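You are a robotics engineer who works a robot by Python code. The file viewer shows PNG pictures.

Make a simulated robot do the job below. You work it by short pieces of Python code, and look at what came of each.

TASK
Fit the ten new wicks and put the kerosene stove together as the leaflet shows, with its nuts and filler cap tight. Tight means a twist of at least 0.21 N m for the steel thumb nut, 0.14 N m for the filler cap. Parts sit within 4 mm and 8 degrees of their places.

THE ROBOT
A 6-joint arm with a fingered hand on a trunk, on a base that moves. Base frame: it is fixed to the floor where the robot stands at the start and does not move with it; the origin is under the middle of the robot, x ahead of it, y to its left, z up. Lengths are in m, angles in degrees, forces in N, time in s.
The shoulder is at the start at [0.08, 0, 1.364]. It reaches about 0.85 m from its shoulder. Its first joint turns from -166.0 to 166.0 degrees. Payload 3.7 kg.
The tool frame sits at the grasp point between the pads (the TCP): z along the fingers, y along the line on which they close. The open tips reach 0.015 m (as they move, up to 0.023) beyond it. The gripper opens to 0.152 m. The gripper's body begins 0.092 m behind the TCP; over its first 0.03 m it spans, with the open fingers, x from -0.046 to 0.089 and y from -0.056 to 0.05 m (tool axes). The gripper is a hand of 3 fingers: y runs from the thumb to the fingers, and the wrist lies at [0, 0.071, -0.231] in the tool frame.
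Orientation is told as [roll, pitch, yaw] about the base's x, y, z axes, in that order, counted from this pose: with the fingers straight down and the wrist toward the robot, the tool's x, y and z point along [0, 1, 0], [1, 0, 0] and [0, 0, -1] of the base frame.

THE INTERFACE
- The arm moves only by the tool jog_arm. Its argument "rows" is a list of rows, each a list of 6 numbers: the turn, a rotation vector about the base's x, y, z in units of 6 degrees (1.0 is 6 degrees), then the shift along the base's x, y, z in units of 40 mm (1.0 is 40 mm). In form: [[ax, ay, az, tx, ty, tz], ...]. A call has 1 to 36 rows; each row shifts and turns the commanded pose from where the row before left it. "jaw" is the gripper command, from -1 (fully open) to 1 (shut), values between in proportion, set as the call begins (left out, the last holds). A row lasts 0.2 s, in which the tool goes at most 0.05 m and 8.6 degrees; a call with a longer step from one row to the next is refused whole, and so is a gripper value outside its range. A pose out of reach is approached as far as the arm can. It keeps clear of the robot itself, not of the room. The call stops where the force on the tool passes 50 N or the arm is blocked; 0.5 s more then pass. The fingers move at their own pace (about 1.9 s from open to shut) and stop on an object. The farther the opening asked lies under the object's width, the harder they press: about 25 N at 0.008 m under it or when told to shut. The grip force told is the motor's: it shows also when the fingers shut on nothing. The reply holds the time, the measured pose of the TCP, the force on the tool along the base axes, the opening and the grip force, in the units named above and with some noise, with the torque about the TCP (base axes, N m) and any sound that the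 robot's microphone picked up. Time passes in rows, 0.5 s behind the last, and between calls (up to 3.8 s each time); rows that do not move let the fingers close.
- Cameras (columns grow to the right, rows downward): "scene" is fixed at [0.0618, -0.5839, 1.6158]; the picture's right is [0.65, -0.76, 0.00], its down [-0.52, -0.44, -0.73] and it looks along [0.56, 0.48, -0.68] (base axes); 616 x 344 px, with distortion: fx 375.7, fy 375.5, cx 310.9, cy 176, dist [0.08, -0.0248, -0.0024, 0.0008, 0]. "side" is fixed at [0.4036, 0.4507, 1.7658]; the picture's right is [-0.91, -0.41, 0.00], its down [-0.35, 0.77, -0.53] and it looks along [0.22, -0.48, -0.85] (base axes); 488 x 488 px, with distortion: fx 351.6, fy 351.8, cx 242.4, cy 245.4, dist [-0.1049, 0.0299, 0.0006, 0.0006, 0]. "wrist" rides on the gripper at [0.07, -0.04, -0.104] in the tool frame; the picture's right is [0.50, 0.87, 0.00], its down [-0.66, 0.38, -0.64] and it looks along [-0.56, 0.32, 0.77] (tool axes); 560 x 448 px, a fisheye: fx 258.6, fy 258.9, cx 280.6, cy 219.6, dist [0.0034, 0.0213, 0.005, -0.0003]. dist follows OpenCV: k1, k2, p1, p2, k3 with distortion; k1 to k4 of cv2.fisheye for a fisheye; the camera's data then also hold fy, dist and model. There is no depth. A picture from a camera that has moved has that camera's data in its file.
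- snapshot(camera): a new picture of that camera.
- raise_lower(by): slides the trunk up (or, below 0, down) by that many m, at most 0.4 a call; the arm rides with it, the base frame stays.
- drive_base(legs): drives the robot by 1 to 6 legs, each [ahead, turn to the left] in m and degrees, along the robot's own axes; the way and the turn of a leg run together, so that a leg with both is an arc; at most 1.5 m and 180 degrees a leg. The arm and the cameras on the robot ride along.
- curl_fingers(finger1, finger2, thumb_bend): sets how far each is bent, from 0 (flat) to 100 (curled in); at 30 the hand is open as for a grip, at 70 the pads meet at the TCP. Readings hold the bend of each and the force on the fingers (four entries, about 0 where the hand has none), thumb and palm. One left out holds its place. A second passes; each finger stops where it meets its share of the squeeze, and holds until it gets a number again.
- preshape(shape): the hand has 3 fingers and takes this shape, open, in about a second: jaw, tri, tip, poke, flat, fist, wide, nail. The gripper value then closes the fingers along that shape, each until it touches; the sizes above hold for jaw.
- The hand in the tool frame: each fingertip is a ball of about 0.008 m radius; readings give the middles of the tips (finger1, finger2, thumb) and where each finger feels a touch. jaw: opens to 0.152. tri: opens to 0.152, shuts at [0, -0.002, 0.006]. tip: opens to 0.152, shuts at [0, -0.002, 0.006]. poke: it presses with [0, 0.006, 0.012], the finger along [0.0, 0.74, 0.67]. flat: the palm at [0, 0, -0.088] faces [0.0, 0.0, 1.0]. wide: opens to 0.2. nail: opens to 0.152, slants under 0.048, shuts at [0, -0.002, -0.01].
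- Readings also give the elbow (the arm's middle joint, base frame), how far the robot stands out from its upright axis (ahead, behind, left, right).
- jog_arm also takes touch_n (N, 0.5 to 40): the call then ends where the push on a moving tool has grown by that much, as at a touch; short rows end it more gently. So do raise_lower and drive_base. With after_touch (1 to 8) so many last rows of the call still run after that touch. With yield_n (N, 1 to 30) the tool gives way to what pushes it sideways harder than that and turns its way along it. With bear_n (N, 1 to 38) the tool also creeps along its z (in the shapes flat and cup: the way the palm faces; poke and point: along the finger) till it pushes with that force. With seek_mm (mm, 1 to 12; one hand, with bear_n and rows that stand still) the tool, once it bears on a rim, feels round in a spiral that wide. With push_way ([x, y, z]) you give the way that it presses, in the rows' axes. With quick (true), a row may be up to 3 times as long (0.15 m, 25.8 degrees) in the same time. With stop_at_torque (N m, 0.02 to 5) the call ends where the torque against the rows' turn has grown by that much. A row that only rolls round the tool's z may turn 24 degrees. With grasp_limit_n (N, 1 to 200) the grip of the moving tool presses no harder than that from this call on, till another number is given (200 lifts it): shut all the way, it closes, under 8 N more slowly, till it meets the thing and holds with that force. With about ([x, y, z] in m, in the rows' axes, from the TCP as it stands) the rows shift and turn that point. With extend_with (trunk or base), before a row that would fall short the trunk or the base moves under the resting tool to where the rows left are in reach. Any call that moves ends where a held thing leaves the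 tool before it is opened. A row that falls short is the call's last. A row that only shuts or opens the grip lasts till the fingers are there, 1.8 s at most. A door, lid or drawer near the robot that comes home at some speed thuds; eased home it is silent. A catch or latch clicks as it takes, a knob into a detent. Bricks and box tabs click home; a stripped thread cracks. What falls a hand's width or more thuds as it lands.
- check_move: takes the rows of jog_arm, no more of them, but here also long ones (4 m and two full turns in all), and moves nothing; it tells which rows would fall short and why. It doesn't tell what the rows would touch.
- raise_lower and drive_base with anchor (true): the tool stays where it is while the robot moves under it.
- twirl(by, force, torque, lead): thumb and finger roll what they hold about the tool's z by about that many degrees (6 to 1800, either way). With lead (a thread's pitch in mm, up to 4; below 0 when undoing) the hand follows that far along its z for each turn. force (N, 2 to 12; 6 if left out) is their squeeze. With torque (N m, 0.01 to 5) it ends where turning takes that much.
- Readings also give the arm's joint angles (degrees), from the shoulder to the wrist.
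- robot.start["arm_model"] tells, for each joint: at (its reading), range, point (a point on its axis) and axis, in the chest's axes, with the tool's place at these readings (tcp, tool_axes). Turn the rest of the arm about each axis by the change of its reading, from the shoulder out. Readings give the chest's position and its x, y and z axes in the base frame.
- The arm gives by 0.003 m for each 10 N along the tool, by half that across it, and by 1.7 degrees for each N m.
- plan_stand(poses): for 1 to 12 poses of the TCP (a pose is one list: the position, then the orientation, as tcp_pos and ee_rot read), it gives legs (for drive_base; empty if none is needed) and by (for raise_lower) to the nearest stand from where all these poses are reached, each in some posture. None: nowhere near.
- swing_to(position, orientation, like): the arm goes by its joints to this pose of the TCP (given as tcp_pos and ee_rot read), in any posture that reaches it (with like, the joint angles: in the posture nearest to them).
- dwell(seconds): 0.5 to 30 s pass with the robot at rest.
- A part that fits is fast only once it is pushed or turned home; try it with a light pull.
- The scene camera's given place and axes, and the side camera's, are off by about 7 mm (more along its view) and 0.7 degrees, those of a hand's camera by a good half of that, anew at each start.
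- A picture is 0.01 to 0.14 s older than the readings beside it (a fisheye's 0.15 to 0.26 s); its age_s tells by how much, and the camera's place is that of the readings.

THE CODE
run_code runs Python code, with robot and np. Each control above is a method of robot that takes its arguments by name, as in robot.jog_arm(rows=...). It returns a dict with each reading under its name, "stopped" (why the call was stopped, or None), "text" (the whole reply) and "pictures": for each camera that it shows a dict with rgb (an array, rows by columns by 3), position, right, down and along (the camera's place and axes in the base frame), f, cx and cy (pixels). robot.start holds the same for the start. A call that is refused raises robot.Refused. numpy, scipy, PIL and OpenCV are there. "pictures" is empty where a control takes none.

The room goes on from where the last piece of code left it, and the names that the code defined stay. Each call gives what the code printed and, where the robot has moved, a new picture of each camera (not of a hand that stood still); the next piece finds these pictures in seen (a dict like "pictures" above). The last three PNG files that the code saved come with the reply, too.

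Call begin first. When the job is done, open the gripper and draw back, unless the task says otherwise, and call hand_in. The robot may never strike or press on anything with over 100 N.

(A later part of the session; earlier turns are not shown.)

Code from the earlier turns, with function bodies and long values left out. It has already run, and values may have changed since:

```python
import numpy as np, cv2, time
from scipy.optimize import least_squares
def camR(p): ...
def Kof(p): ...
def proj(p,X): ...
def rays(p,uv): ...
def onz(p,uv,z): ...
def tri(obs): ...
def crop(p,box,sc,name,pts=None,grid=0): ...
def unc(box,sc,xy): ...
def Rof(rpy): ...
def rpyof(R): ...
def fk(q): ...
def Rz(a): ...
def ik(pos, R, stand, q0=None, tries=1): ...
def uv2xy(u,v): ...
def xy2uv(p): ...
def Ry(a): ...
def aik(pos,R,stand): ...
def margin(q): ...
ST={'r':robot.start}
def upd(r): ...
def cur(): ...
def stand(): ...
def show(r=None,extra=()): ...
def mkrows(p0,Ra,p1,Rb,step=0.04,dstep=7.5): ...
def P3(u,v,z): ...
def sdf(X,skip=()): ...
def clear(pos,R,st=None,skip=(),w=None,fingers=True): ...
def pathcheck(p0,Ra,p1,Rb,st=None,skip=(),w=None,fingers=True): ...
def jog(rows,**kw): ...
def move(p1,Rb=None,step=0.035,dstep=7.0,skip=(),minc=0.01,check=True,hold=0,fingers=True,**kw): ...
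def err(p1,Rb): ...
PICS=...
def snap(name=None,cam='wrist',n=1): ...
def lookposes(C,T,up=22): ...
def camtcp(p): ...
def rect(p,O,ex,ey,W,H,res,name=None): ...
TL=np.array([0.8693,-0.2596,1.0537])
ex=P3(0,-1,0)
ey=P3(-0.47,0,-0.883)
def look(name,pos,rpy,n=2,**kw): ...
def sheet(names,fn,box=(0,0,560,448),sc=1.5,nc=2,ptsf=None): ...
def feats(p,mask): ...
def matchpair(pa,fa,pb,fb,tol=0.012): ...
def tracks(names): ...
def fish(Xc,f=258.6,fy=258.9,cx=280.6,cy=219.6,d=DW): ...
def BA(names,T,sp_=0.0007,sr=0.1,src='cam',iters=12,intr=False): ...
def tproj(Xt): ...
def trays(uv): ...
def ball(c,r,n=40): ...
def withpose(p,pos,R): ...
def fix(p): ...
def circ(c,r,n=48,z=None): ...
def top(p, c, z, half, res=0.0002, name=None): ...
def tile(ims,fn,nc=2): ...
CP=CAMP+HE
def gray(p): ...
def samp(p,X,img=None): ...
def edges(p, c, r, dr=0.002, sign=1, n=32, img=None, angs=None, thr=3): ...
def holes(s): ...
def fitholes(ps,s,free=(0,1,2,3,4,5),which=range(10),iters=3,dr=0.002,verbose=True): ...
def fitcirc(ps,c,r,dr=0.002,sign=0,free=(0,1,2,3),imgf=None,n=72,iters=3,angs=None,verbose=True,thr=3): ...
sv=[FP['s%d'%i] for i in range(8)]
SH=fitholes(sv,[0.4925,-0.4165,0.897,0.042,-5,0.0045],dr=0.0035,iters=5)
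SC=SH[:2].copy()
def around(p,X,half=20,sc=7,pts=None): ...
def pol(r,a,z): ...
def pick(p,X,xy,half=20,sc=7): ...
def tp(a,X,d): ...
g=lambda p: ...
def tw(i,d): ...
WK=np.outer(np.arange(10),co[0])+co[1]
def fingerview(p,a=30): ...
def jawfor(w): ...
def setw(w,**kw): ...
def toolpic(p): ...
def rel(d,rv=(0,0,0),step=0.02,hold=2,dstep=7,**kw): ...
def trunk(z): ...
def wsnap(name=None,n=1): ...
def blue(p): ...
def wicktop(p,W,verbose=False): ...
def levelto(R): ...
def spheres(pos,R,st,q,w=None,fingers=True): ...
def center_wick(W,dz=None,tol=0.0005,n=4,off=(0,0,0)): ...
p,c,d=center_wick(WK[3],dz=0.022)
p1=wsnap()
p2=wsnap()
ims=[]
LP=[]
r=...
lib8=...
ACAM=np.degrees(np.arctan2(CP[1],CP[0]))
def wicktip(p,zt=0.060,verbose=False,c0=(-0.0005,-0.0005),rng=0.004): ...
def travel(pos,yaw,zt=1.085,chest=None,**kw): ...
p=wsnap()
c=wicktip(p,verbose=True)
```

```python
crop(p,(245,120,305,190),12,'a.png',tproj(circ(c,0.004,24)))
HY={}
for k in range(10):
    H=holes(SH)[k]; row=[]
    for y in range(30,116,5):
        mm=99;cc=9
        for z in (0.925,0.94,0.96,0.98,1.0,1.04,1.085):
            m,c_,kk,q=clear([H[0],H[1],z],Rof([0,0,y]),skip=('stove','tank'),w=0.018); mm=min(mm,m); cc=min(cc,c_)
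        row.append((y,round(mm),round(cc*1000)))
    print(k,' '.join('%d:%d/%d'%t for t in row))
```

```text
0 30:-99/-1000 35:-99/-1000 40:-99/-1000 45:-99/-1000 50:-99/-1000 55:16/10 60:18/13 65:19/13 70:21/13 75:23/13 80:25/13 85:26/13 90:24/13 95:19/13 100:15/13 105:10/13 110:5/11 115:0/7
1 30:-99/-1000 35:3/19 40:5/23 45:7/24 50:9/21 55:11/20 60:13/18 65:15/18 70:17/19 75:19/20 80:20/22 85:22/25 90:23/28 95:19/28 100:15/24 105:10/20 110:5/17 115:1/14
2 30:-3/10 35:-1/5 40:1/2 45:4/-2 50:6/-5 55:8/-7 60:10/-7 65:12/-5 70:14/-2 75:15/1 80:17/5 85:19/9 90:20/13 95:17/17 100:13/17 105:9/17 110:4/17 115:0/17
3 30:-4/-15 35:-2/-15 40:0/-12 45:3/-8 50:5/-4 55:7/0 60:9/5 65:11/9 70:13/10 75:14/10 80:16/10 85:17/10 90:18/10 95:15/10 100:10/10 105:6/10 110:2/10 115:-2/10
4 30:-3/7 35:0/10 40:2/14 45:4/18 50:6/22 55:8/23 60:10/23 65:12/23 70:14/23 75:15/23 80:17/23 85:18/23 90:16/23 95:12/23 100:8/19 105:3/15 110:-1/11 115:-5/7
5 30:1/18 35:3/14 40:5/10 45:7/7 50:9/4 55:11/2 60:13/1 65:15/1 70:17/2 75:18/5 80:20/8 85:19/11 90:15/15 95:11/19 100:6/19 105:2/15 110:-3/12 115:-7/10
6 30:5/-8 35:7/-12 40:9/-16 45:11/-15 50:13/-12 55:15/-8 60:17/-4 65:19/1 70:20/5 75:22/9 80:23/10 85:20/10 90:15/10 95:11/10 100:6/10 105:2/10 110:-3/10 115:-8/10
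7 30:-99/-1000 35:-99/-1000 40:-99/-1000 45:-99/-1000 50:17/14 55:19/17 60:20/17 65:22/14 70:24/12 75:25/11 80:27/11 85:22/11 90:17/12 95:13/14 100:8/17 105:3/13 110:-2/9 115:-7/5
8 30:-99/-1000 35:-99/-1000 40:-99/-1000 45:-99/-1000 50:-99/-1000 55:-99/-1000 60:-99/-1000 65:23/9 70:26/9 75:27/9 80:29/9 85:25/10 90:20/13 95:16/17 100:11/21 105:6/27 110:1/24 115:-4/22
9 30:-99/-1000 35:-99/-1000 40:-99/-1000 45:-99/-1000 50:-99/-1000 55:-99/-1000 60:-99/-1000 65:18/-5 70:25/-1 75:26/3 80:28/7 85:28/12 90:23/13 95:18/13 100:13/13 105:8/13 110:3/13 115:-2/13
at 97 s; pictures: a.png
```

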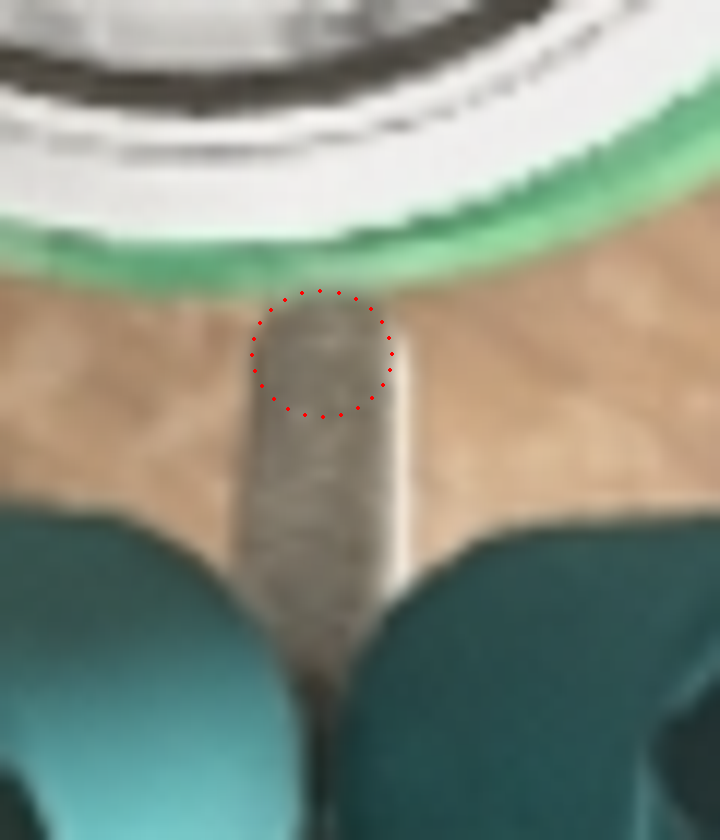

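```python
k=1; H=holes(SH)[k]
move([H[0],H[1],1.06],[0,0,95],hold=1); move([H[0],H[1],0.970],[0,0,95],hold=3,touch_n=6); show()
p=wsnap(n=2); c=wicktip(p,verbose=True)
s=fitholes([p],SH,free=(0,1,2,4),which=[3,4,5,6,7,8,9],dr=0.003)
crop(p,(170,20,390,200),5,'b.png',np.vstack([tproj(circ(c,0.004,24))]+[proj(p,circ(x,0.0051,16)) for x in holes(s)]))
crop(p,(245,110,305,180),12,'a.png',tproj(circ(c,0.004,24)))
print((holes(s)[k]-(p['tp']+p['tR']@c))*1000)
```

```text
t 103.1 tcp [0.5258, -0.4009, 0.9689] [0.0, 0.3, 95.1] F [0.0, 0.2, -0.2] T [-0.04, 0.01, 0.01] w 0.0064 g 7.1 q [29.4, 32.1, 0.0, 72.0, -22.2, -70.2, -145.5] stop: None
tip [-0.57 -0.29 60.  ] 11.1
holes [ 0.4912 -0.4177  0.8969  0.0425 -4.8958  0.0051] n 224 med 0.205
[ -0.4519   5.0387 -11.4981]
at 103 s; pictures: scene, wrist, side, b.png, a.png
```

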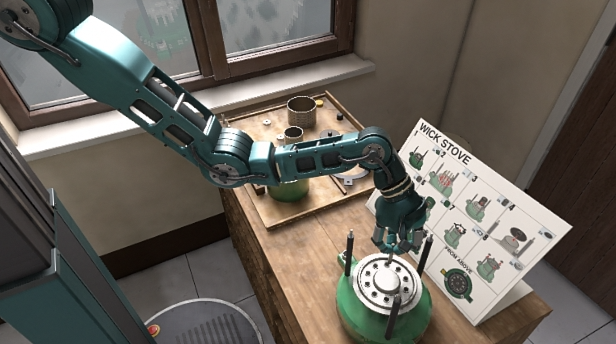

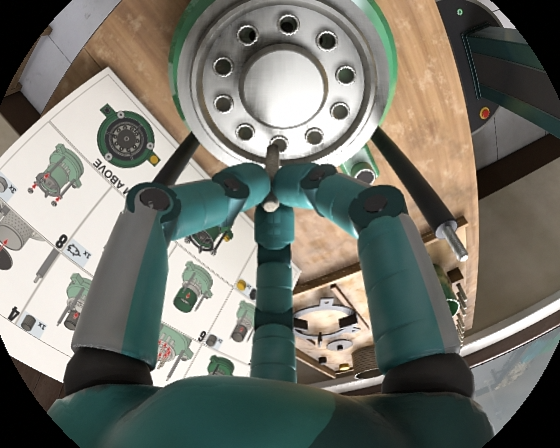

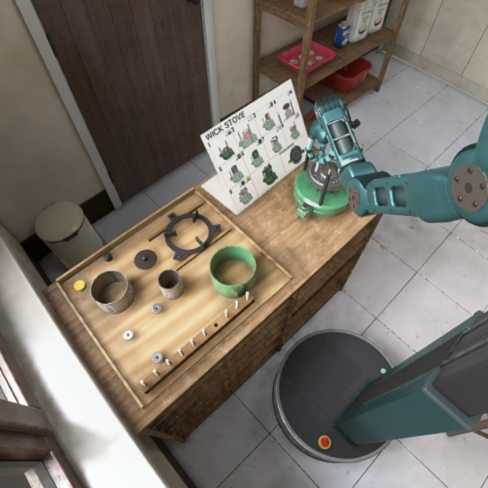

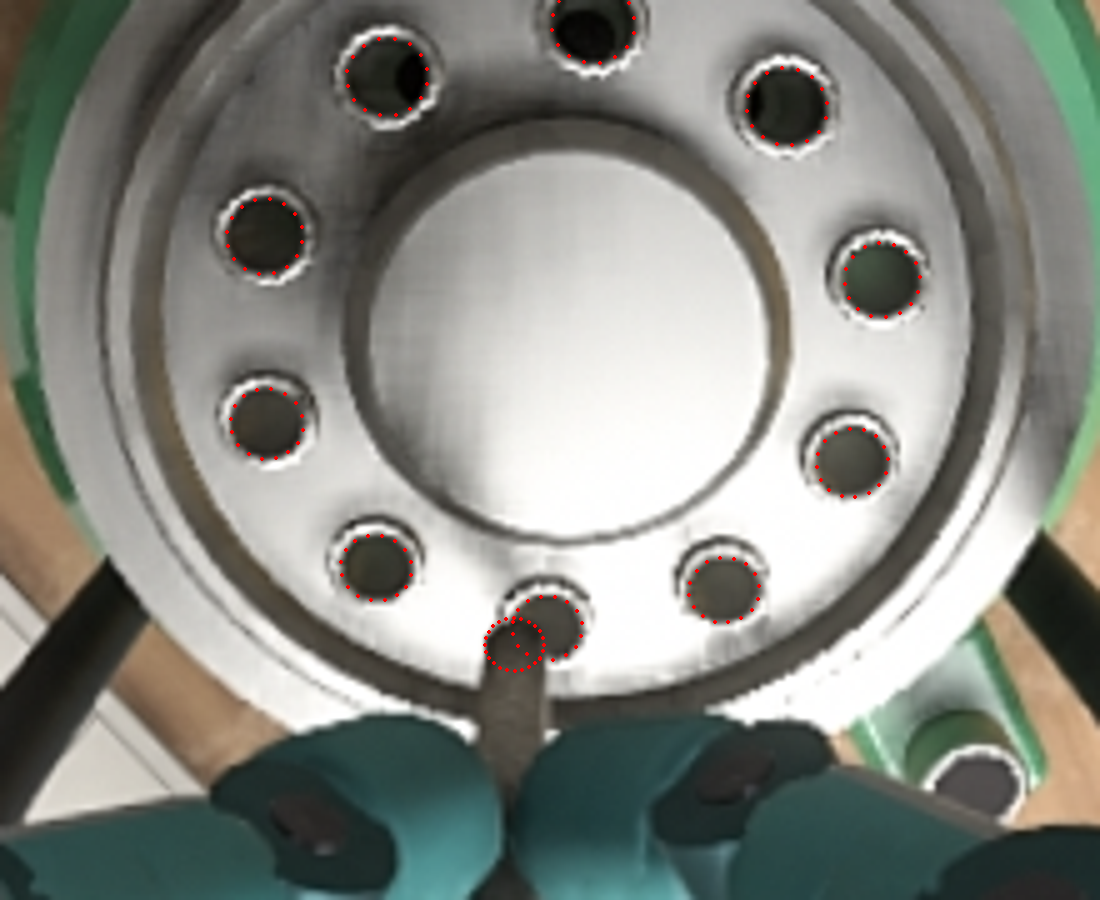

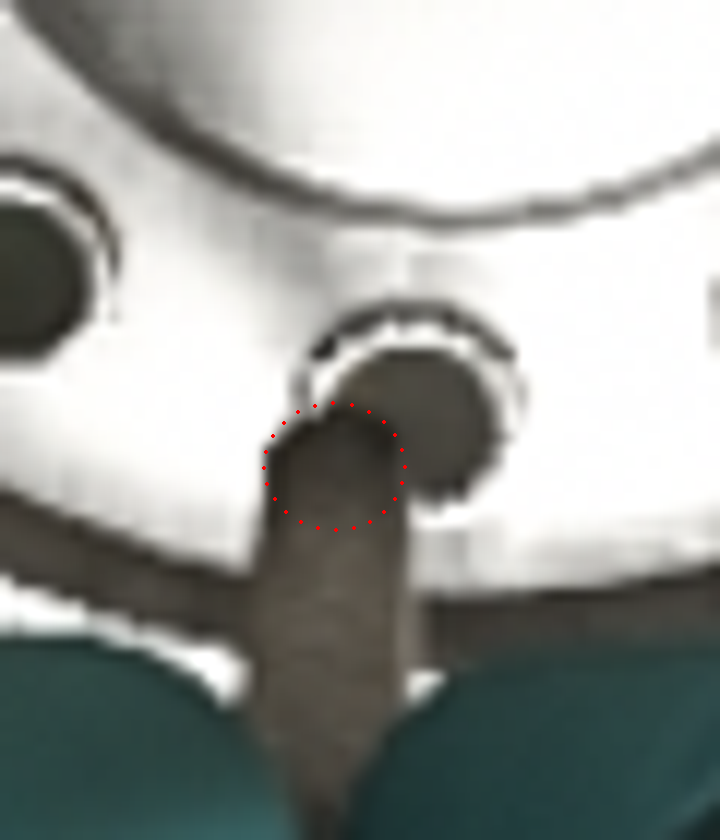

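```python
FILLED=[]
def visible_holes(p,s,k):
    out=[]
    for j,x in enumerate(holes(s)):
        if j in FILLED or j==k: continue
        u,v=proj(p,x)[0]
        if 10<v<152 and 130<u<430: out.append(j)
    return out
def align(k,c,gap,tol=0.0004,n=5):
    for it in range(n):
        p=wsnap(); wh=visible_holes(p,SH,k)
        s=fitholes([p],SH,free=(0,1,2) if len(wh)>=4 else (0,1),which=wh,dr=0.003,verbose=False)
        d=holes(s)[k]-(p['tp']+p['tR']@c); print('  d mm',(d*1000).round(1),'plate',((s[:3]-SH[:3])*1000).round(1),len(wh))
        if np.hypot(*d[:2])<tol and abs(d[2]+gap)<0.002: break
        rel([d[0],d[1],d[2]+gap],hold=3)
    return p,d
c=np.array([-0.0005,-0.0004,0.060])
p,d=align(k,c,0.004); p1=p
r=rel([0,0,-0.012],step=0.003,touch_n=2.5); show(extra=('mean force','finger forces'))
p2=wsnap()
tile([crop(q,(240,110,310,215),8,None) for q in (p1,p2)],'a.png')
```

```text
d mm [ -0.4   5.2 -11.5] plate [1.2 1.3 1. ] 9
  d mm [-0.3  0.2 -4.5] plate [-0.8  0.6  1.8] 9
t 106.1 tcp [0.5254, -0.3957, 0.9493] [0.0, 0.3, 95.1] F [0.1, 0.1, 1.1] T [0.0, -0.02, 0.02] w 0.0064 g 6.9 q [29.0, 30.8, 0.0, 69.9, -23.0, -67.3, -143.7] stop: None ('mean force', [-0.11, -0.3, -0.04]) ('finger forces', [4.8, 6.3, 0.0, 0.1, 7.3, 0.1])
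at 106 s; pictures: scene, wrist, side, a.png
```

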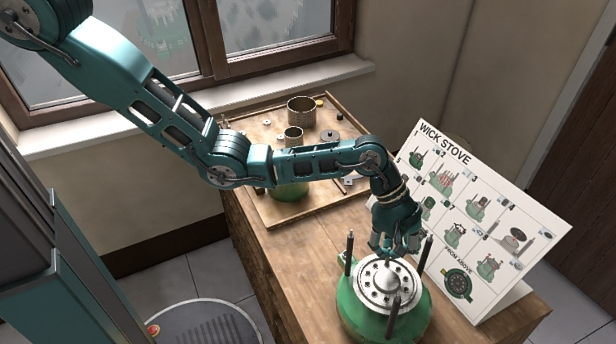

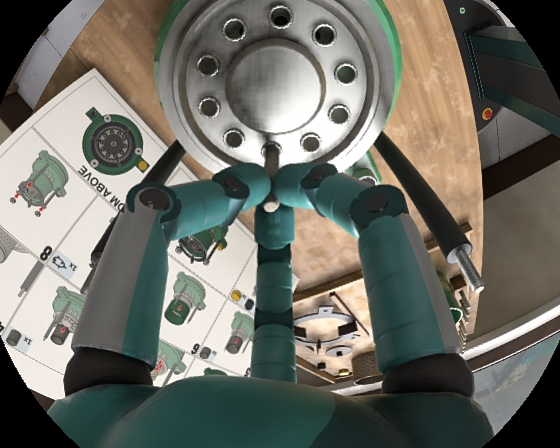

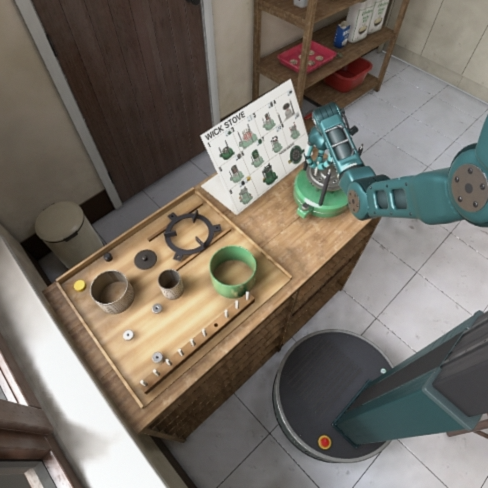

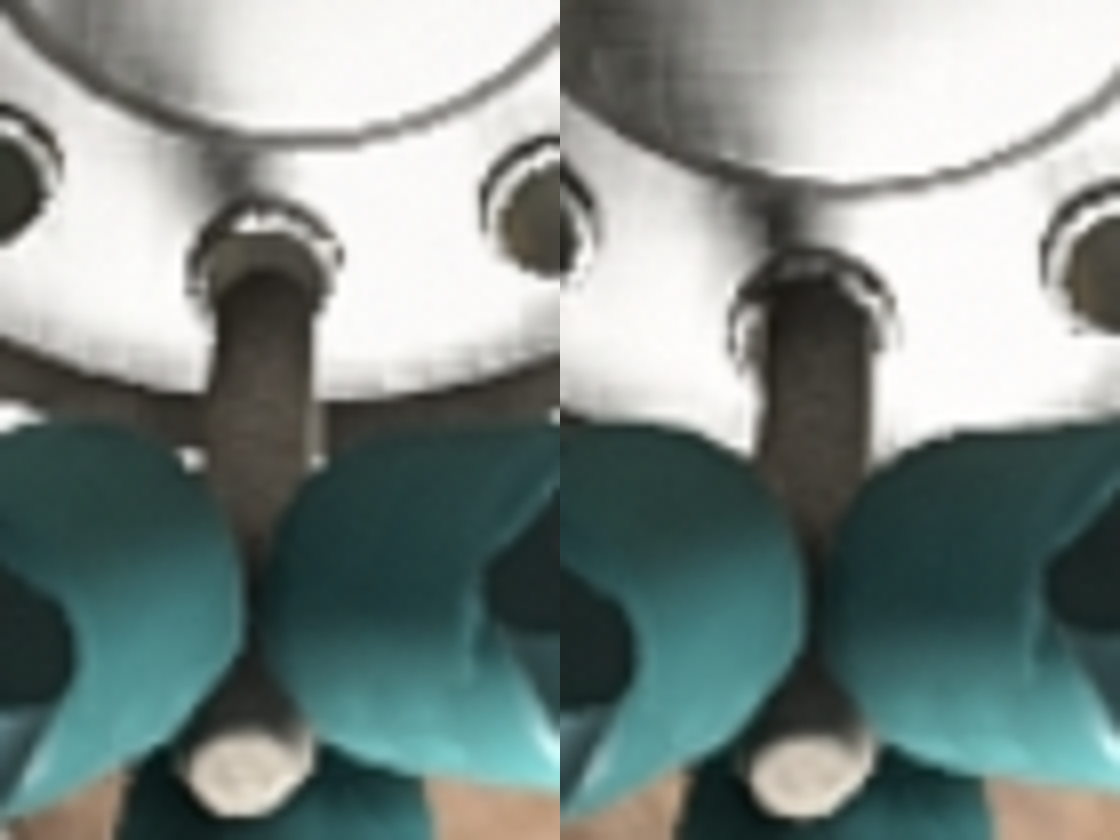

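```python
r=rel([0,0,-0.015],step=0.004,touch_n=3); show(extra=('mean force','finger forces'))
r=rel([0,0,-0.012],step=0.004,touch_n=3); show(extra=('mean force','finger forces'))
p1=wsnap()
r=setw(0.018); r=upd(robot.dwell(seconds=0.5)); print(r['text'][:260])
p2=wsnap()
r=rel([0,0,0.04],step=0.01); show()
p3=wsnap()
tile([crop(q,(220,100,330,225),5,None) for q in (p1,p2,p3)],'a.png',3)
```

```text
t 107.8 tcp [0.5251, -0.3942, 0.9346] [0.0, 0.3, 95.1] F [0.4, -0.3, -0.1] T [0.01, 0.01, -0.01] w 0.006 g 7.2 q [29.0, 30.6, 0.0, 67.1, -23.5, -64.4, -142.4] stop: None ('mean force', [0.07, -0.12, 0.05]) ('finger forces', [4.6, 6.7, 0.0, 0.1, 7.5, 0.0])
t 109.3 tcp [0.5244, -0.3954, 0.9225] [0.0, 0.3, 95.1] F [-0.3, -2.7, 1.3] T [-0.05, -0.01, -0.03] w 0.0059 g 6.9 q [29.0, 30.6, 0.0, 64.3, -24.1, -61.9, -141.1] stop: None ('mean force', [-0.41, -2.27, 0.78]) ('finger forces', [4.8, 6.1, 0.0, 0.0, 8.1, 0.0])
time: 111.0
tcp_pos: [0.5246, -0.3941, 0.9204]
ee_rot: [0.0, 0.2, 95.1]
contact_force: [-0.2, -0.2, -0.3]
mean force: [-0.32, 0.3, -0.02]
torque: [0.0, 0.02, -0.01]
gripper_width: 0.0172
grasp_force: 0.1
shape: tip
bend: [66.0, 66.0, 65.0]
finger forces: [0.0,
t 112.3 tcp [0.5253, -0.3929, 0.9603] [0.0, 0.3, 95.1] F [-0.1, -1.0, -0.4] T [0.06, 0.05, -0.03] w 0.0172 g 0.0 q [28.9, 30.7, 0.0, 72.6, -22.6, -69.7, -144.7] stop: None
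at 112 s; pictures: scene, wrist, side, a.png
```

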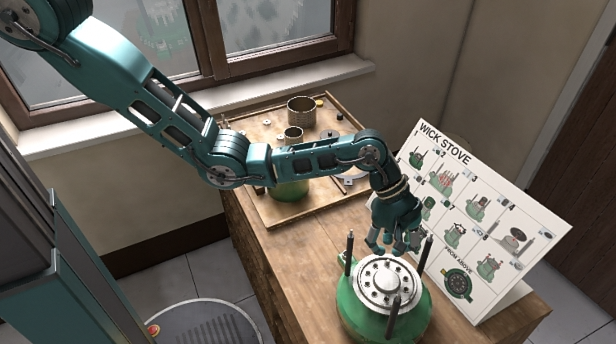

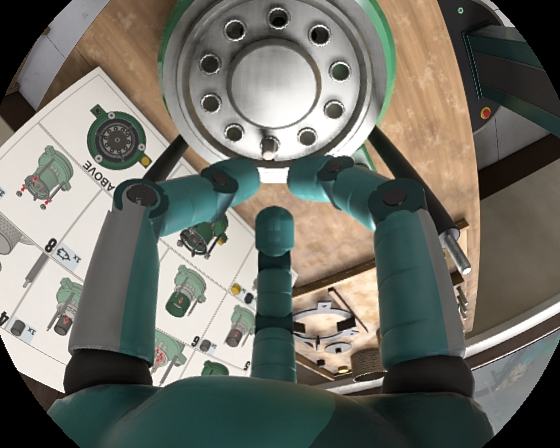

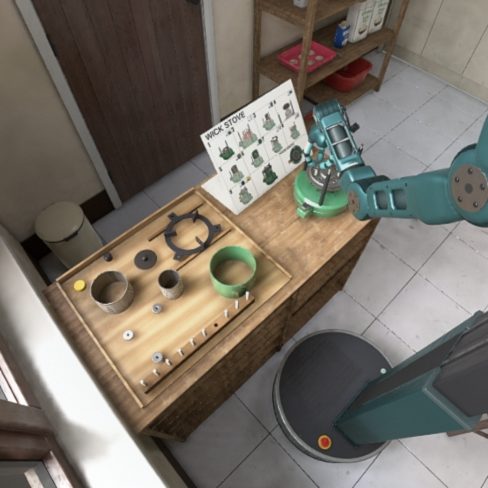

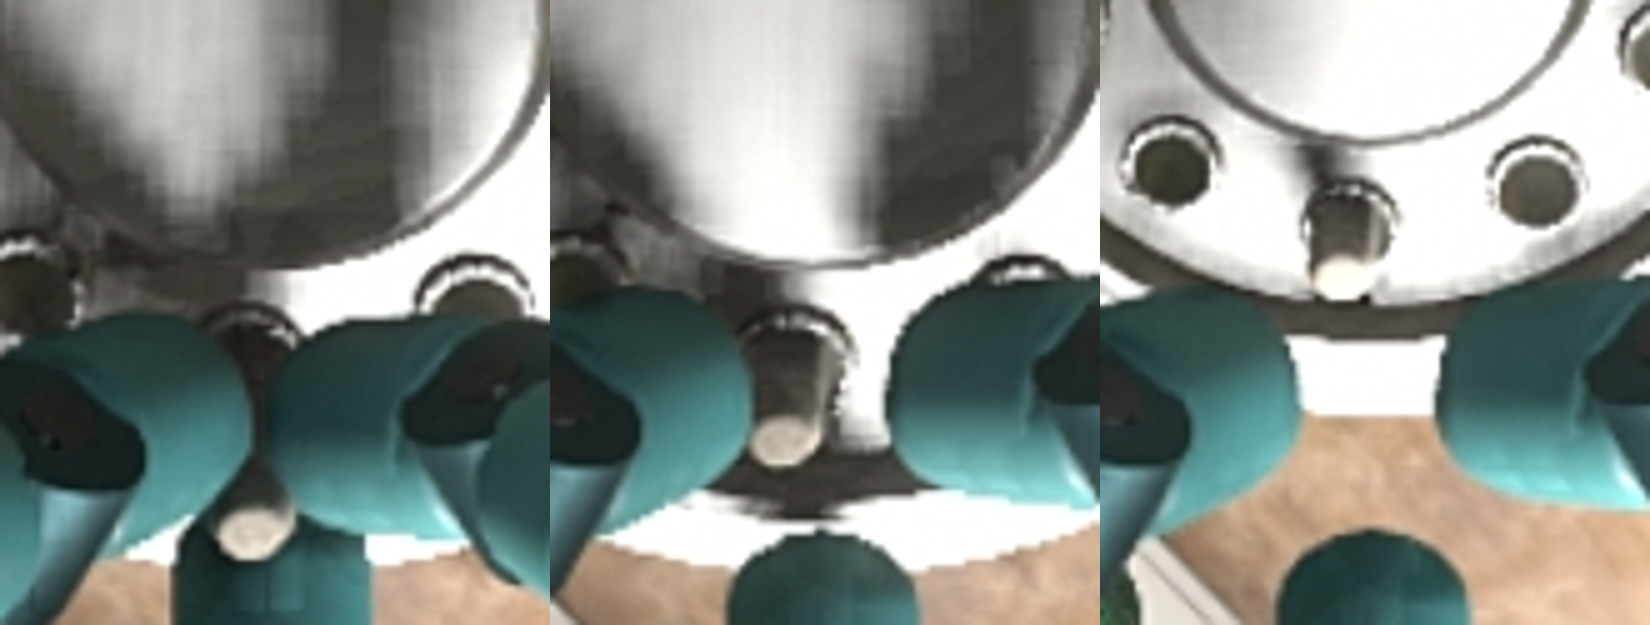

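```python
FILLED=[1]
def reg(p,k=None,free=(0,1,2),which=None,verbose=False):
    wh=visible_holes(p,SH,k) if which is None else which
    s=fitholes([p],SH,free=free,which=wh,dr=0.003,verbose=verbose); return withpose(p,p['tp']-(s[:3]-SH[:3]),p['tR'])
q3=reg(p3); H=holes(SH)[1]
crop(q3,(245,120,295,170),16,'a.png',proj(q3,[H+[0,0,z] for z in np.arange(0,0.031,0.005)]))
setw(0.0,grasp_limit_n=5); show()
d=H-q3['tp']; rel([d[0],d[1],0.935-q3['tp'][2]],step=0.01); show()
r=rel([0,0,-0.02],step=0.002,touch_n=3); show(extra=('mean force','fingertips'))
r=upd(robot.dwell(seconds=0.6)); show(extra=('mean force',))
r=rel([0,0,0.035],step=0.01); setw(0.03); q4=reg(wsnap())
crop(q4,(245,120,295,170),16,'b.png',proj(q4,[H+[0,0,z] for z in np.arange(0,0.031,0.005)]))
rect(PICS['leafL'],TL-0.01*ex+0.02*ey+0.04*ex+0.125*ey,ex,ey,0.08,0.09,0.0001,'c.png');
```

```text
t 113.6 tcp [0.5252, -0.3932, 0.9602] [0.0, 0.2, 95.1] F [-1.0, 0.2, -0.4] T [-0.01, -0.05, -0.02] w 0.0 g 4.8 q [28.9, 30.7, 0.0, 72.6, -22.6, -69.7, -144.7] stop: None
t 114.7 tcp [0.5254, -0.3964, 0.9389] [0.1, 0.2, 95.1] F [0.7, 0.4, -0.5] T [0.01, 0.02, 0.02] w 0.0 g 5.2 q [29.1, 30.9, 0.0, 67.4, -23.3, -65.1, -142.9] stop: None
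t 117.3 tcp [0.5276, -0.3966, 0.924] [0.0, 0.3, 95.1] F [0.1, -0.8, 1.6] T [0.02, 0.02, 0.02] w 0.0 g 5.3 q [29.0, 31.2, 0.0, 63.6, -24.1, -61.9, -141.2] stop: stopped in row 10: the force on the tool changed by as much as was asked; the commanded pose now lies on the row's line, as far along as the tool got ('mean force', None) ('fingertips', [[0.0067, 0.0037, 0.0056], [-0.0071, 0.004, 0.0066], [-0.0001, -0.0078, 0.0073]])
t 117.9 tcp [0.527, -0.3962, 0.9235] [0.0, 0.3, 95.1] F [0.4, -0.7, 1.7] T [0.05, -0.01, -0.01] w 0.0 g 5.0 q [29.1, 31.2, 0.0, 63.7, -24.0, -61.9, -141.3] stop: None ('mean force', [0.41, -0.26, 1.5])
at 120 s; pictures: scene, wrist, side, a.png, b.png, c.png
```

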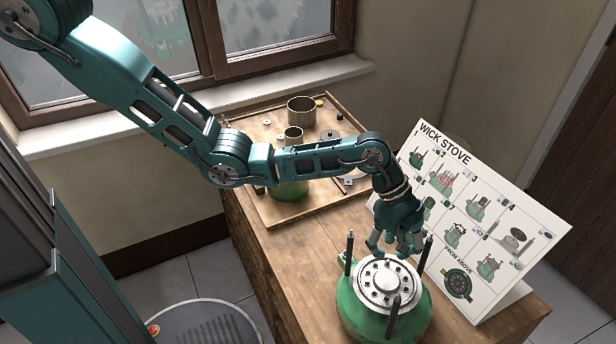

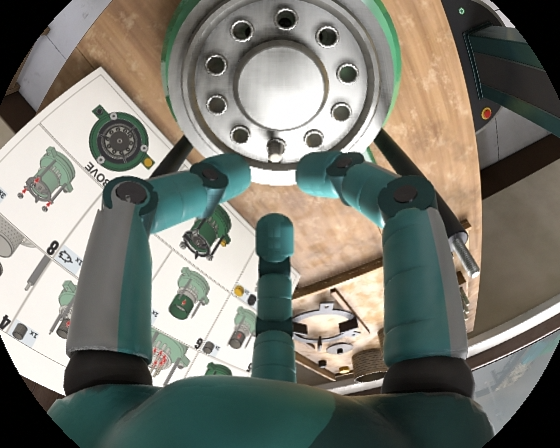

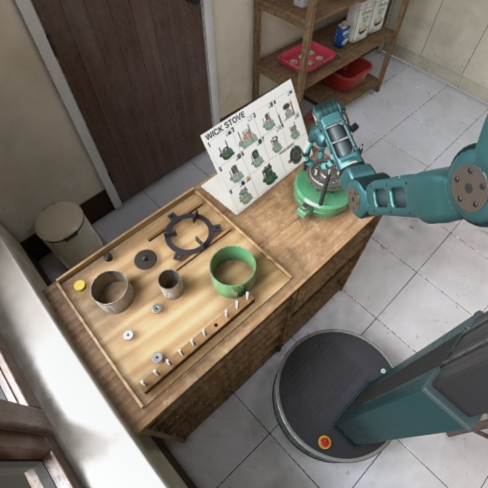

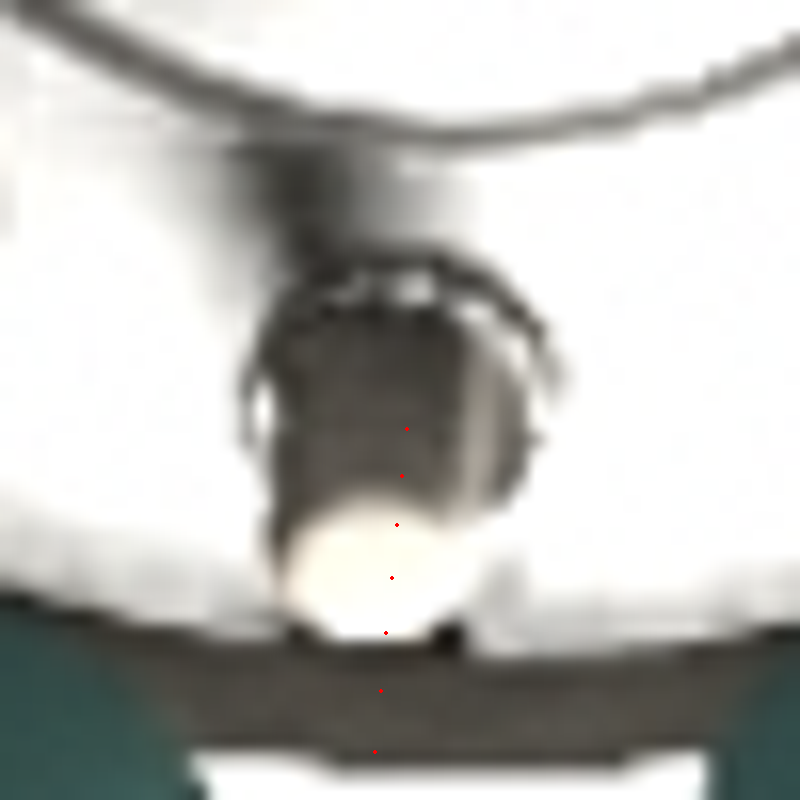

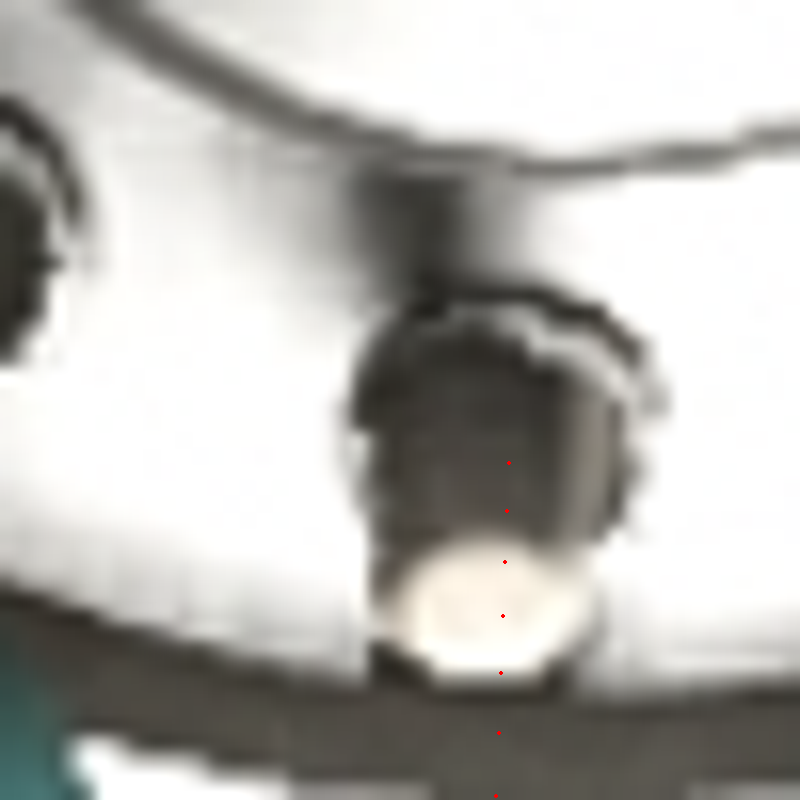

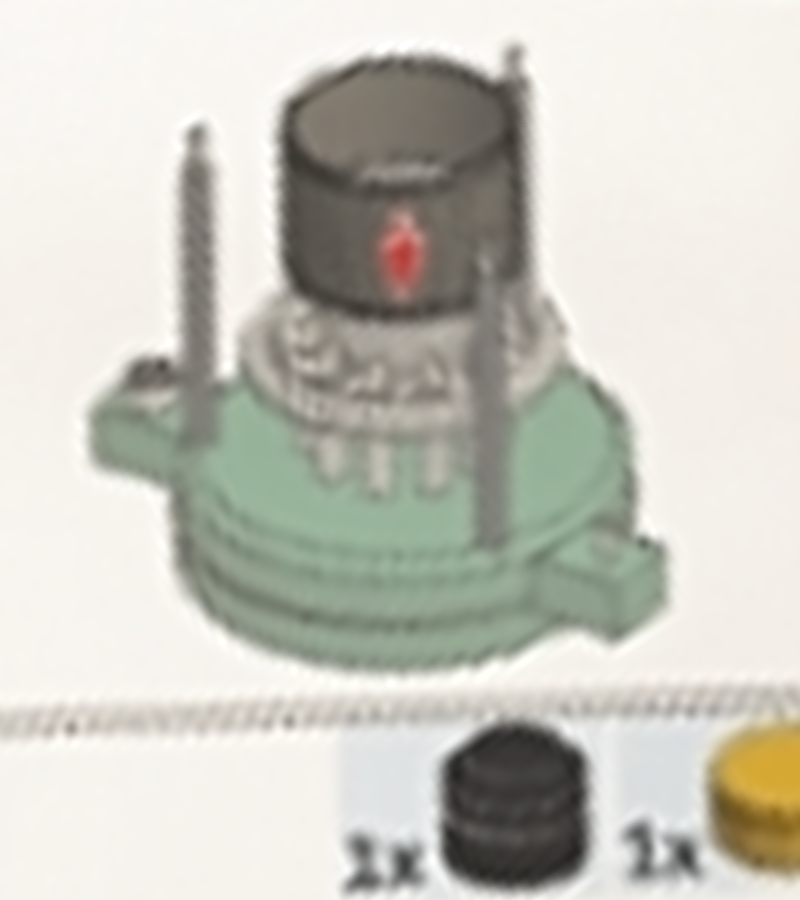

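```python
lib9=r'''
def chroma(p):
    if 'ch' not in p:
        a=p['rgb'].astype(np.float32); p['ch']=(a.max(2)-a.min(2))/(a.max(2)+25)*255
    return p['ch']
def okmask(uv,vmax=156,wick=True):
    u,v=uv.T; ok=(v>4)&(v<vmax)&(np.hypot(u-280,v-220)<280)
    if wick: ok&=~((u>261)&(u<285)&(v>138))
    return ok
def regc(p,circs,free=(0,1,2),dr=0.003,iters=4,okf=okmask,verbose=False,x0=(0,0,0)):
    # circs: (centre,r,sign,imgf,n,weight); finds the shift of the scene against the picture's pose
    x=np.array(x0,float); free=list(free)
    for it in range(iters):
        E=[]
        for j,(c,r,sg,imgf,n,wt) in enumerate(circs):
            e=edges(p,np.array(c)+x,r,dr if it<2 else 0.0015,sg,n,imgf(p),thr=7)
            if len(e): e=e[okf(proj(p,e))]
            if len(e): E.append(np.c_[e-p['position'],np.tile(np.r_[c,r,wt,j],(len(e),1))])
        E=np.vstack(E)
        def res(y):
            t=x.copy(); t[free]=y; c=E[:,3:6]+t; P=p['position']+E[:,:3]*((c[:,2]-p['position'][2])/E[:,2])[:,None]
            return np.r_[(np.linalg.norm((P-c)[:,:2],axis=1)-E[:,6])*1000*E[:,7],t[2]*1000*0.5]
        o=least_squares(res,x[free],loss='cauchy',f_scale=0.3,x_scale=1e-3); x[free]=o.x
    q=withpose(p,p['tp']-x,p['tR']); q['edge']=proj(p,p['position']+E[:,:3]); q['shift']=x; q['med']=float(np.median(abs(o.fun))); q['nedge']=len(E)
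    if verbose: print('reg shift',(x*1000).round(2),'n',len(E),'med',round(q['med'],3))
    return q
def platecircs(rim=True,hol=True):
    L=[(x,SH[5],1,gray,32,1.0) for j,x in enumerate(holes(SH)) if j not in FILLED] if hol else []
    if rim: L.append((RIM[:3],RIM[3],1,chroma,180,0.8))
    return L
'''
open('lib9.py','w').write(lib9); exec(lib9)
RIM=fitcirc(sv,[SC[0],SC[1],0.8935],0.0741,dr=0.003,sign=1,imgf=chroma,n=120)
for pp in (p1,p2,p3,p):
    for a,b in ((1,0),(0,1),(1,1)): q=regc(pp,platecircs(a,b),verbose=True)
    print()
crop(q,(130,0,430,200),4,'a.png',q['edge']);
```

```text
circ [ 0.4898 -0.4196  0.8932  0.0745] n 893 med 0.224
reg shift [0.48 1.61 0.15] n 69 med 0.081
reg shift [0.28 1.24 1.22] n 233 med 0.224
reg shift [0.46 1.52 0.36] n 303 med 0.237

reg shift [ 0.31  0.35 -0.4 ] n 68 med 0.086
reg shift [ 0.05 -0.08  0.47] n 232 med 0.22
reg shift [ 0.21  0.17 -0.28] n 302 med 0.266

reg shift [0.94 1.23 1.43] n 88 med 0.087
reg shift [0.64 1.04 2.57] n 288 med 0.209
reg shift [0.83 1.15 1.73] n 376 med 0.209

reg shift [-0.45  0.87  0.7 ] n 90 med 0.088
reg shift [-0.8   0.58  1.76] n 288 med 0.211
reg shift [-0.64  0.71  0.97] n 377 med 0.228
at 120 s; pictures: a.png
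```

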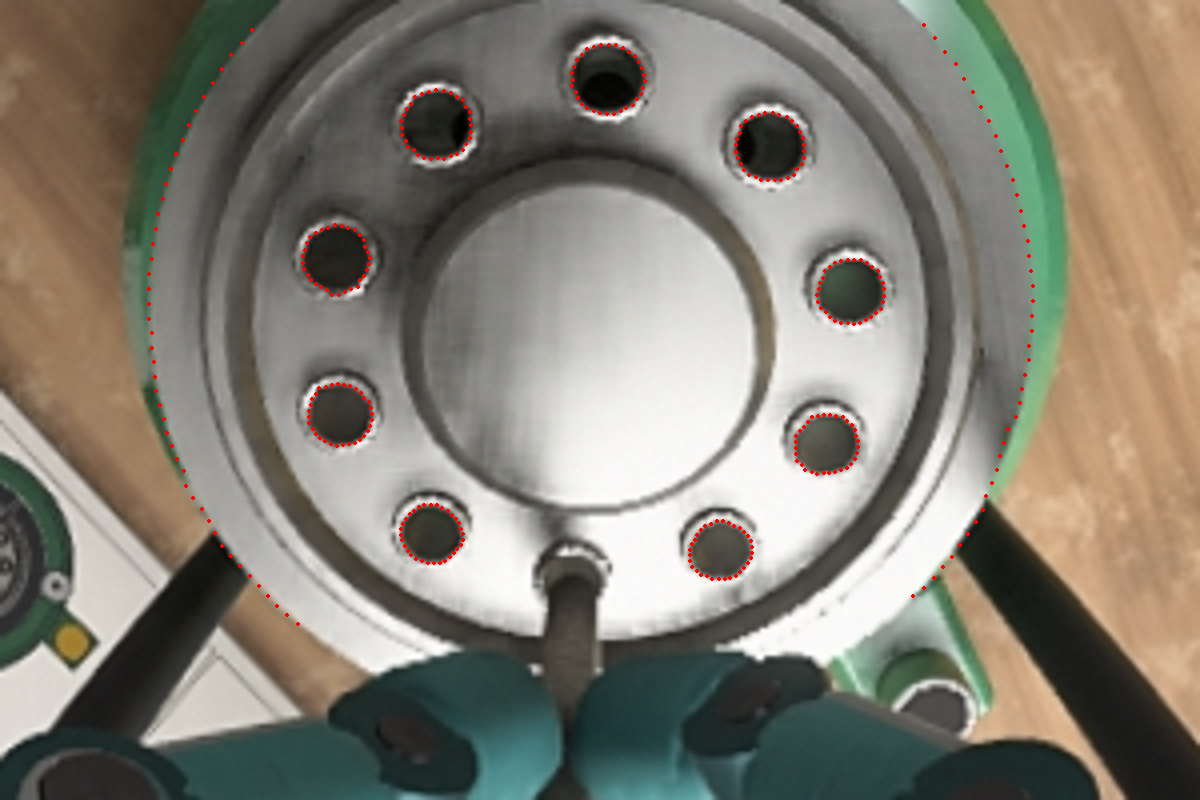

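```python
RIM=RIM+np.array([0.00028,0.00032,-0.001,0])
lib10=r'''
def go(p1,R=None,**kw):
    kw.setdefault('hold',3); r=move(p1,R,**kw)
    if r['stopped']: raise RuntimeError(r['stopped'])
    return r
def wyaw(i): return 135+i*4.0
def to_rack(i,yaw=None):
    yaw=wyaw(i) if yaw is None else yaw; W=WK[i]
    p0,_=cur()
    if p0[1]<-0.2:
        go([p0[0],p0[1],1.045],hold=0,skip=('stove','tank'),minc=0.004); go([0.62,-0.15,1.045],[0,0,115],hold=0)
    go([W[0],W[1],1.0 if i<7 else 1.03],[0,0,yaw],hold=2)
    if i>=7: trunk(1.44-0.125 if i==9 else 1.44-0.10)
    go(W+[0,0,0.032],[0,0,yaw],minc=0.003)
def pick_wick(i,yaw=None,w=0.024,off=(0,0,0)):
    setw(w); to_rack(i,yaw); W=WK[i]
    for it in range(4):
        p=wsnap(); c,s=wicktop(p,W); d=c+off-p['tp']; e=err(cur()[0],Rof([0,0,ST['r']['ee_rot'][2]]))[1]
        print('  wick off',(d*1000).round(1),'score',round(float(s)),'tilt',e.round(1))
        if s<35: raise RuntimeError('wick not seen')
        if np.hypot(*d[:2])<0.0012 and np.linalg.norm(e)<0.45 and it>0: break
        rel([d[0],d[1],d[2]+0.02],e if np.linalg.norm(e)>0.3 else (0,0,0),hold=3)
    r=rel([d[0],d[1],d[2]-0.003],step=0.008,touch_n=3.5)
    if r['stopped']: show(); raise RuntimeError('touch while coming down')
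    jog([[0]*6],jaw=1,grasp_limit_n=7); r=upd(robot.dwell(seconds=0.5)); pg=wsnap()
    print('  grip',r['gripper_width'],r['finger forces'],r['mean force'],r['tcp_pos'])
    if not 0.003<r['gripper_width']<0.0095: raise RuntimeError('bad grip')
    r=rel([0,0,0.036],step=0.006,touch_n=5,hold=0)
    if r['stopped']: show(); raise RuntimeError('stuck in rack')
    r=rel([0,0,0.04],step=0.02,hold=2); p=wsnap(); c=wicktip(p); print('  tip',(c*1000).round(1))
    return c,[crop(pg,(240,120,310,225),4,None),crop(p,(240,120,310,225),4,None,tproj(circ(c,0.004,16)))]
def to_stove(k,yaw=95):
    H=holes(SH)[k]
    trunk(1.44); p0,R=cur()
    go([0.65,-0.05,1.085],[0,0,130],hold=0); go([H[0],H[1],1.085],[0,0,yaw])
    go([H[0],H[1],0.985],[0,0,yaw],skip=('stove','tank'),minc=0.006,step=0.02)
def place_wick(k,c0):
    H=holes(SH)[k]; ims=[]; cs=[c0,np.array([-0.0005,-0.0004,0.06])]
    for it in range(6):
        p=wsnap(); q=regc(p,platecircs(),dr=0.004)
        if it<2:
            c=wicktip(p); cs.append(c); ims.append(crop(p,(240,110,310,215),4,None,tproj(circ(c,0.004,16))))
        c=np.median(cs,axis=0); d=H-(q['tp']+q['tR']@c); e=err(cur()[0],Rof([0,0,ST['r']['ee_rot'][2]]))[1]
        print('  d',(d*1000).round(1),'shift',(q['shift']*1000).round(1),'n',q['nedge'],round(q['med'],2),'tip',(cs[-1][:2]*1000).round(1),'tilt',e.round(1))
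        if q['nedge']<40 or q['med']>0.5 or np.linalg.norm(q['shift'])>0.006: raise RuntimeError('registration')
        gap=0.018 if it==0 else 0.004
        if it>1 and np.hypot(*d[:2])<0.0005 and abs(d[2]+gap)<0.002: break
        rel([d[0],d[1],d[2]+gap],e if (it==0 and np.linalg.norm(e)>0.35) else (0,0,0),hold=3)
    ims.append(crop(p,(240,110,310,215),4,None))
    r=rel([d[0],d[1],d[2]-0.010],step=0.003,touch_n=2.5,hold=1)
    if r['stopped']: show(); ims.append(crop(wsnap(),(240,110,310,215),4,None)); tile(ims,'a.png',6); raise RuntimeError('touch at the mouth')
    p=wsnap(); q=regc(p,platecircs(),dr=0.004); d=H-(q['tp']+q['tR']@c); print('  in: d',(d*1000).round(1)); ims.append(crop(p,(240,110,310,215),4,None))
    dxy=np.clip(d[:2],-0.0015,0.0015)
    r=rel([dxy[0],dxy[1],d[2]-0.028],step=0.004,touch_n=3.5,hold=2); show(extra=('mean force',))
    tile(ims,'a.png',6)
    if r['stopped']: raise RuntimeError('touch in the tube')
    setw(0.018); FILLED.append(k)
    rel([0,0,0.035],step=0.012,hold=2); p=wsnap(); q=regc(p,platecircs(),dr=0.004)
    ims.append(crop(q,(240,110,310,215),4,None,proj(q,[H+[0,0,z] for z in (0,0.0145)])))
    return ims
'''
open('lib10.py','w').write(lib10); exec(lib10)
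t=time.time()
c0,im0=pick_wick(2); to_stove(6); im1=place_wick(6,c0); tile(im0+im1,'a.png',7); print(time.time()-t)
```

```text
wick off [  1.4  -1.2 -33.3] score 77 tilt [0.1 0.1 0. ]
  wick off [ -0.3  -1.4 -19.1] score 75 tilt [0.1 0.  0. ]
  wick off [  0.7   1.8 -21.2] score 74 tilt [0.1 0.  0. ]
  wick off [ -1.5  -0.5 -18.9] score 79 tilt [0.1 0.1 0. ]
  grip 0.0033 [4.0, 4.9, 0.0, 0.0, 5.7, 0.0] [0.92, -0.45, 0.24] [0.5953, 0.1487, 0.8601]
  tip [ 1.  -0.2 60. ]
  d [ -0.6   3.  -26.7] shift [-0.  -0.3  1.1] n 147 0.11 tip [1.2 0.3] tilt [-0.   0.5 -0. ]
  d [  0.7  -0.1 -19.1] shift [0.9 0.6 0.8] n 138 0.09 tip [1.3 0.2] tilt [-0.1 -0.3 -0. ]
  d [-1.6  1.5 -8.2] shift [0.4 0.2 0.6] n 111 0.09 tip [1.3 0.2] tilt [ 0.1 -0.2  0. ]
  d [-0.2  0.6 -6.9] shift [-0.3  0.3  1. ] n 100 0.08 tip [1.3 0.2] tilt [ 0.4 -0.2  0. ]
  d [-0.6  0.4 -6.6] shift [-0.6  0.   0.5] n 101 0.07 tip [1.3 0.2] tilt [ 0.6  0.1 -0. ]
  d [ 0.1  0.5 -6.1] shift [1.1 0.9 0.3] n 95 0.08 tip [1.3 0.2] tilt [ 0.7  0.2 -0. ]
t 154.6 tcp [0.456, -0.4433, 0.9608] [-0.1, 0.8, 94.9] F [-0.8, 0.5, 0.4] T [0.03, 0.0, 0.0] w 0.0052 g 6.8 q [39.2, 30.7, 0.0, 72.6, -16.7, -65.8, -154.5] stop: stopped in row 2: the force on the tool changed by as much as was asked; the commanded pose now lies on the row's line, as far along as the tool got
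Traceback (most recent call last):
  File "code36", line 66, in <module>
    c0,im0=pick_wick(2); to_stove(6); im1=place_wick(6,c0); tile(im0+im1,'a.png',7); print(time.time()-t)
                                          ~~~~~~~~~~^^^^^^
RuntimeError: touch at the mouth
at 155 s; pictures: scene, wrist, side, a.png
```

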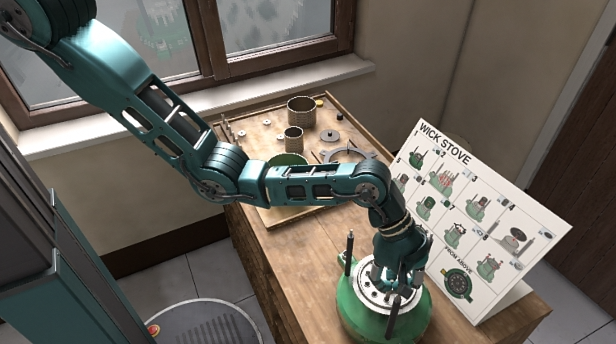

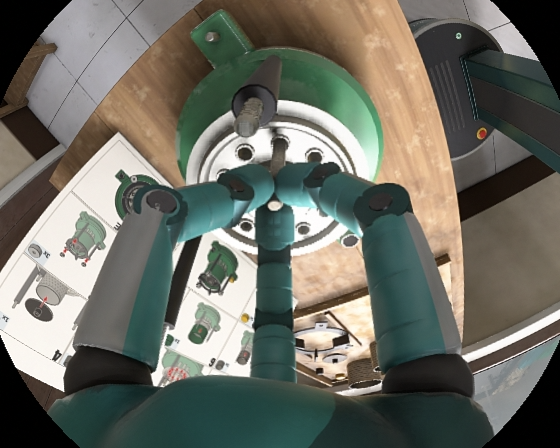

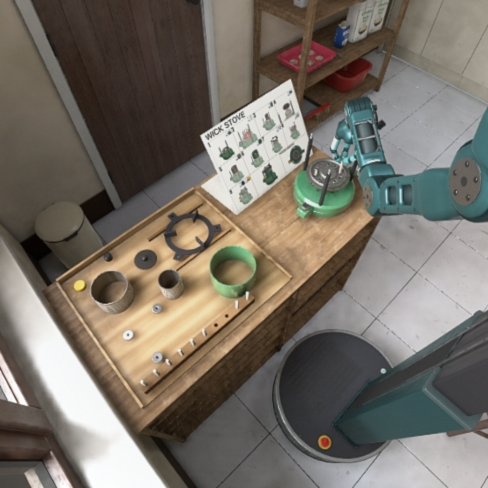

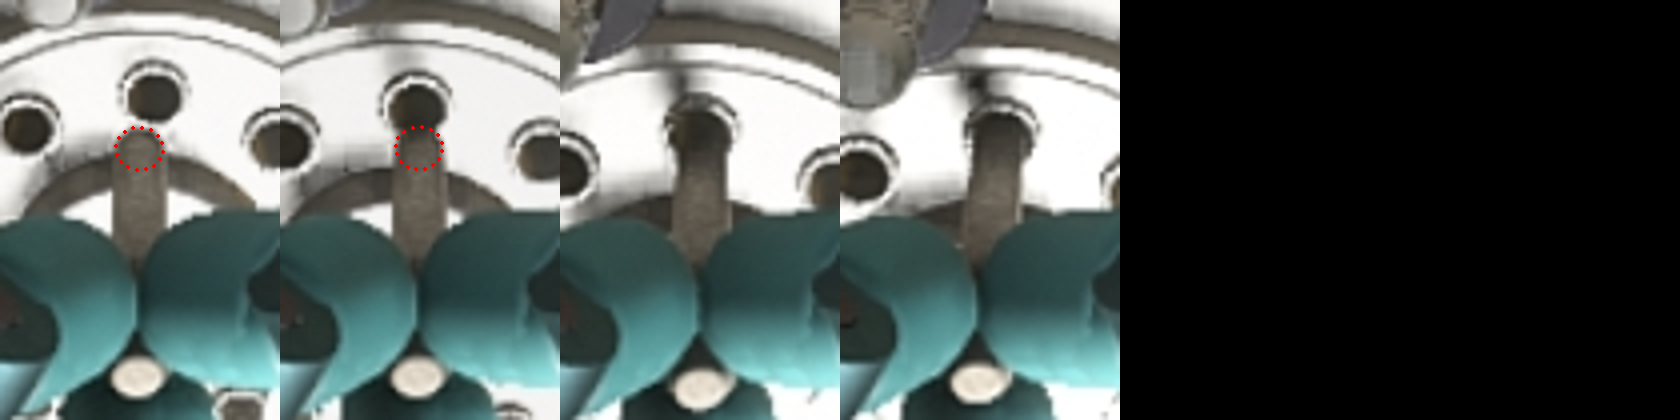

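```python
pa=wsnap(n=2); print(ST['r']['fingertips'],ST['r'].get('touch'))
r=rel([0,0,0.022],step=0.006,hold=3); show(extra=('fingertips','touch','finger forces'))
pb=wsnap(n=2)
for zt in (0.060,0.064): c=wicktip(pb,zt,True,rng=0.007)
tile([crop(pa,(240,110,310,225),8,None),crop(pb,(240,110,310,225),8,None,tproj(np.vstack([circ(c,0.004,16),circ([0,0,-0.001],0.003,16)]))),crop(LP[-1],(240,110,310,225),8,None,tproj(circ([-0.0007,-0.0006,-0.004],0.003,16)))],'a.png',3)
```

```text
[[0.0094, 0.0052, 0.0048], [-0.0097, 0.0059, 0.0056], [-0.0003, -0.0089, 0.0059]] [[0.0035, 0.0025, 0.0059], [-0.0055, 0.0034, 0.0067], [-0.0001, -0.0031, 0.0061]]
t 156.1 tcp [0.4563, -0.4427, 0.9842] [-0.1, 0.9, 94.9] F [-0.5, 0.0, 0.3] T [-0.01, -0.02, -0.01] w 0.0049 g 7.3 q [39.2, 31.5, 0.0, 76.1, -16.2, -69.9, -155.8] stop: None ('fingertips', [[0.0094, 0.0052, 0.0048], [-0.0097, 0.0059, 0.0056], [-0.0003, -0.0089, 0.0059]]) ('touch', [[0.0041, 0.0032, 0.0059], [-0.0049, 0.003, 0.0065], [-0.0003, -0.0028, 0.0055]]) ('finger forces', [5.8, 7.1, 0.1, 0.0, 6.2, 0.0])
tip [ 3.6   1.84 60.  ] 11.1
tip [ 2.22  2.39 64.  ] 11.0
at 156 s; pictures: scene, wrist, side, a.png
```

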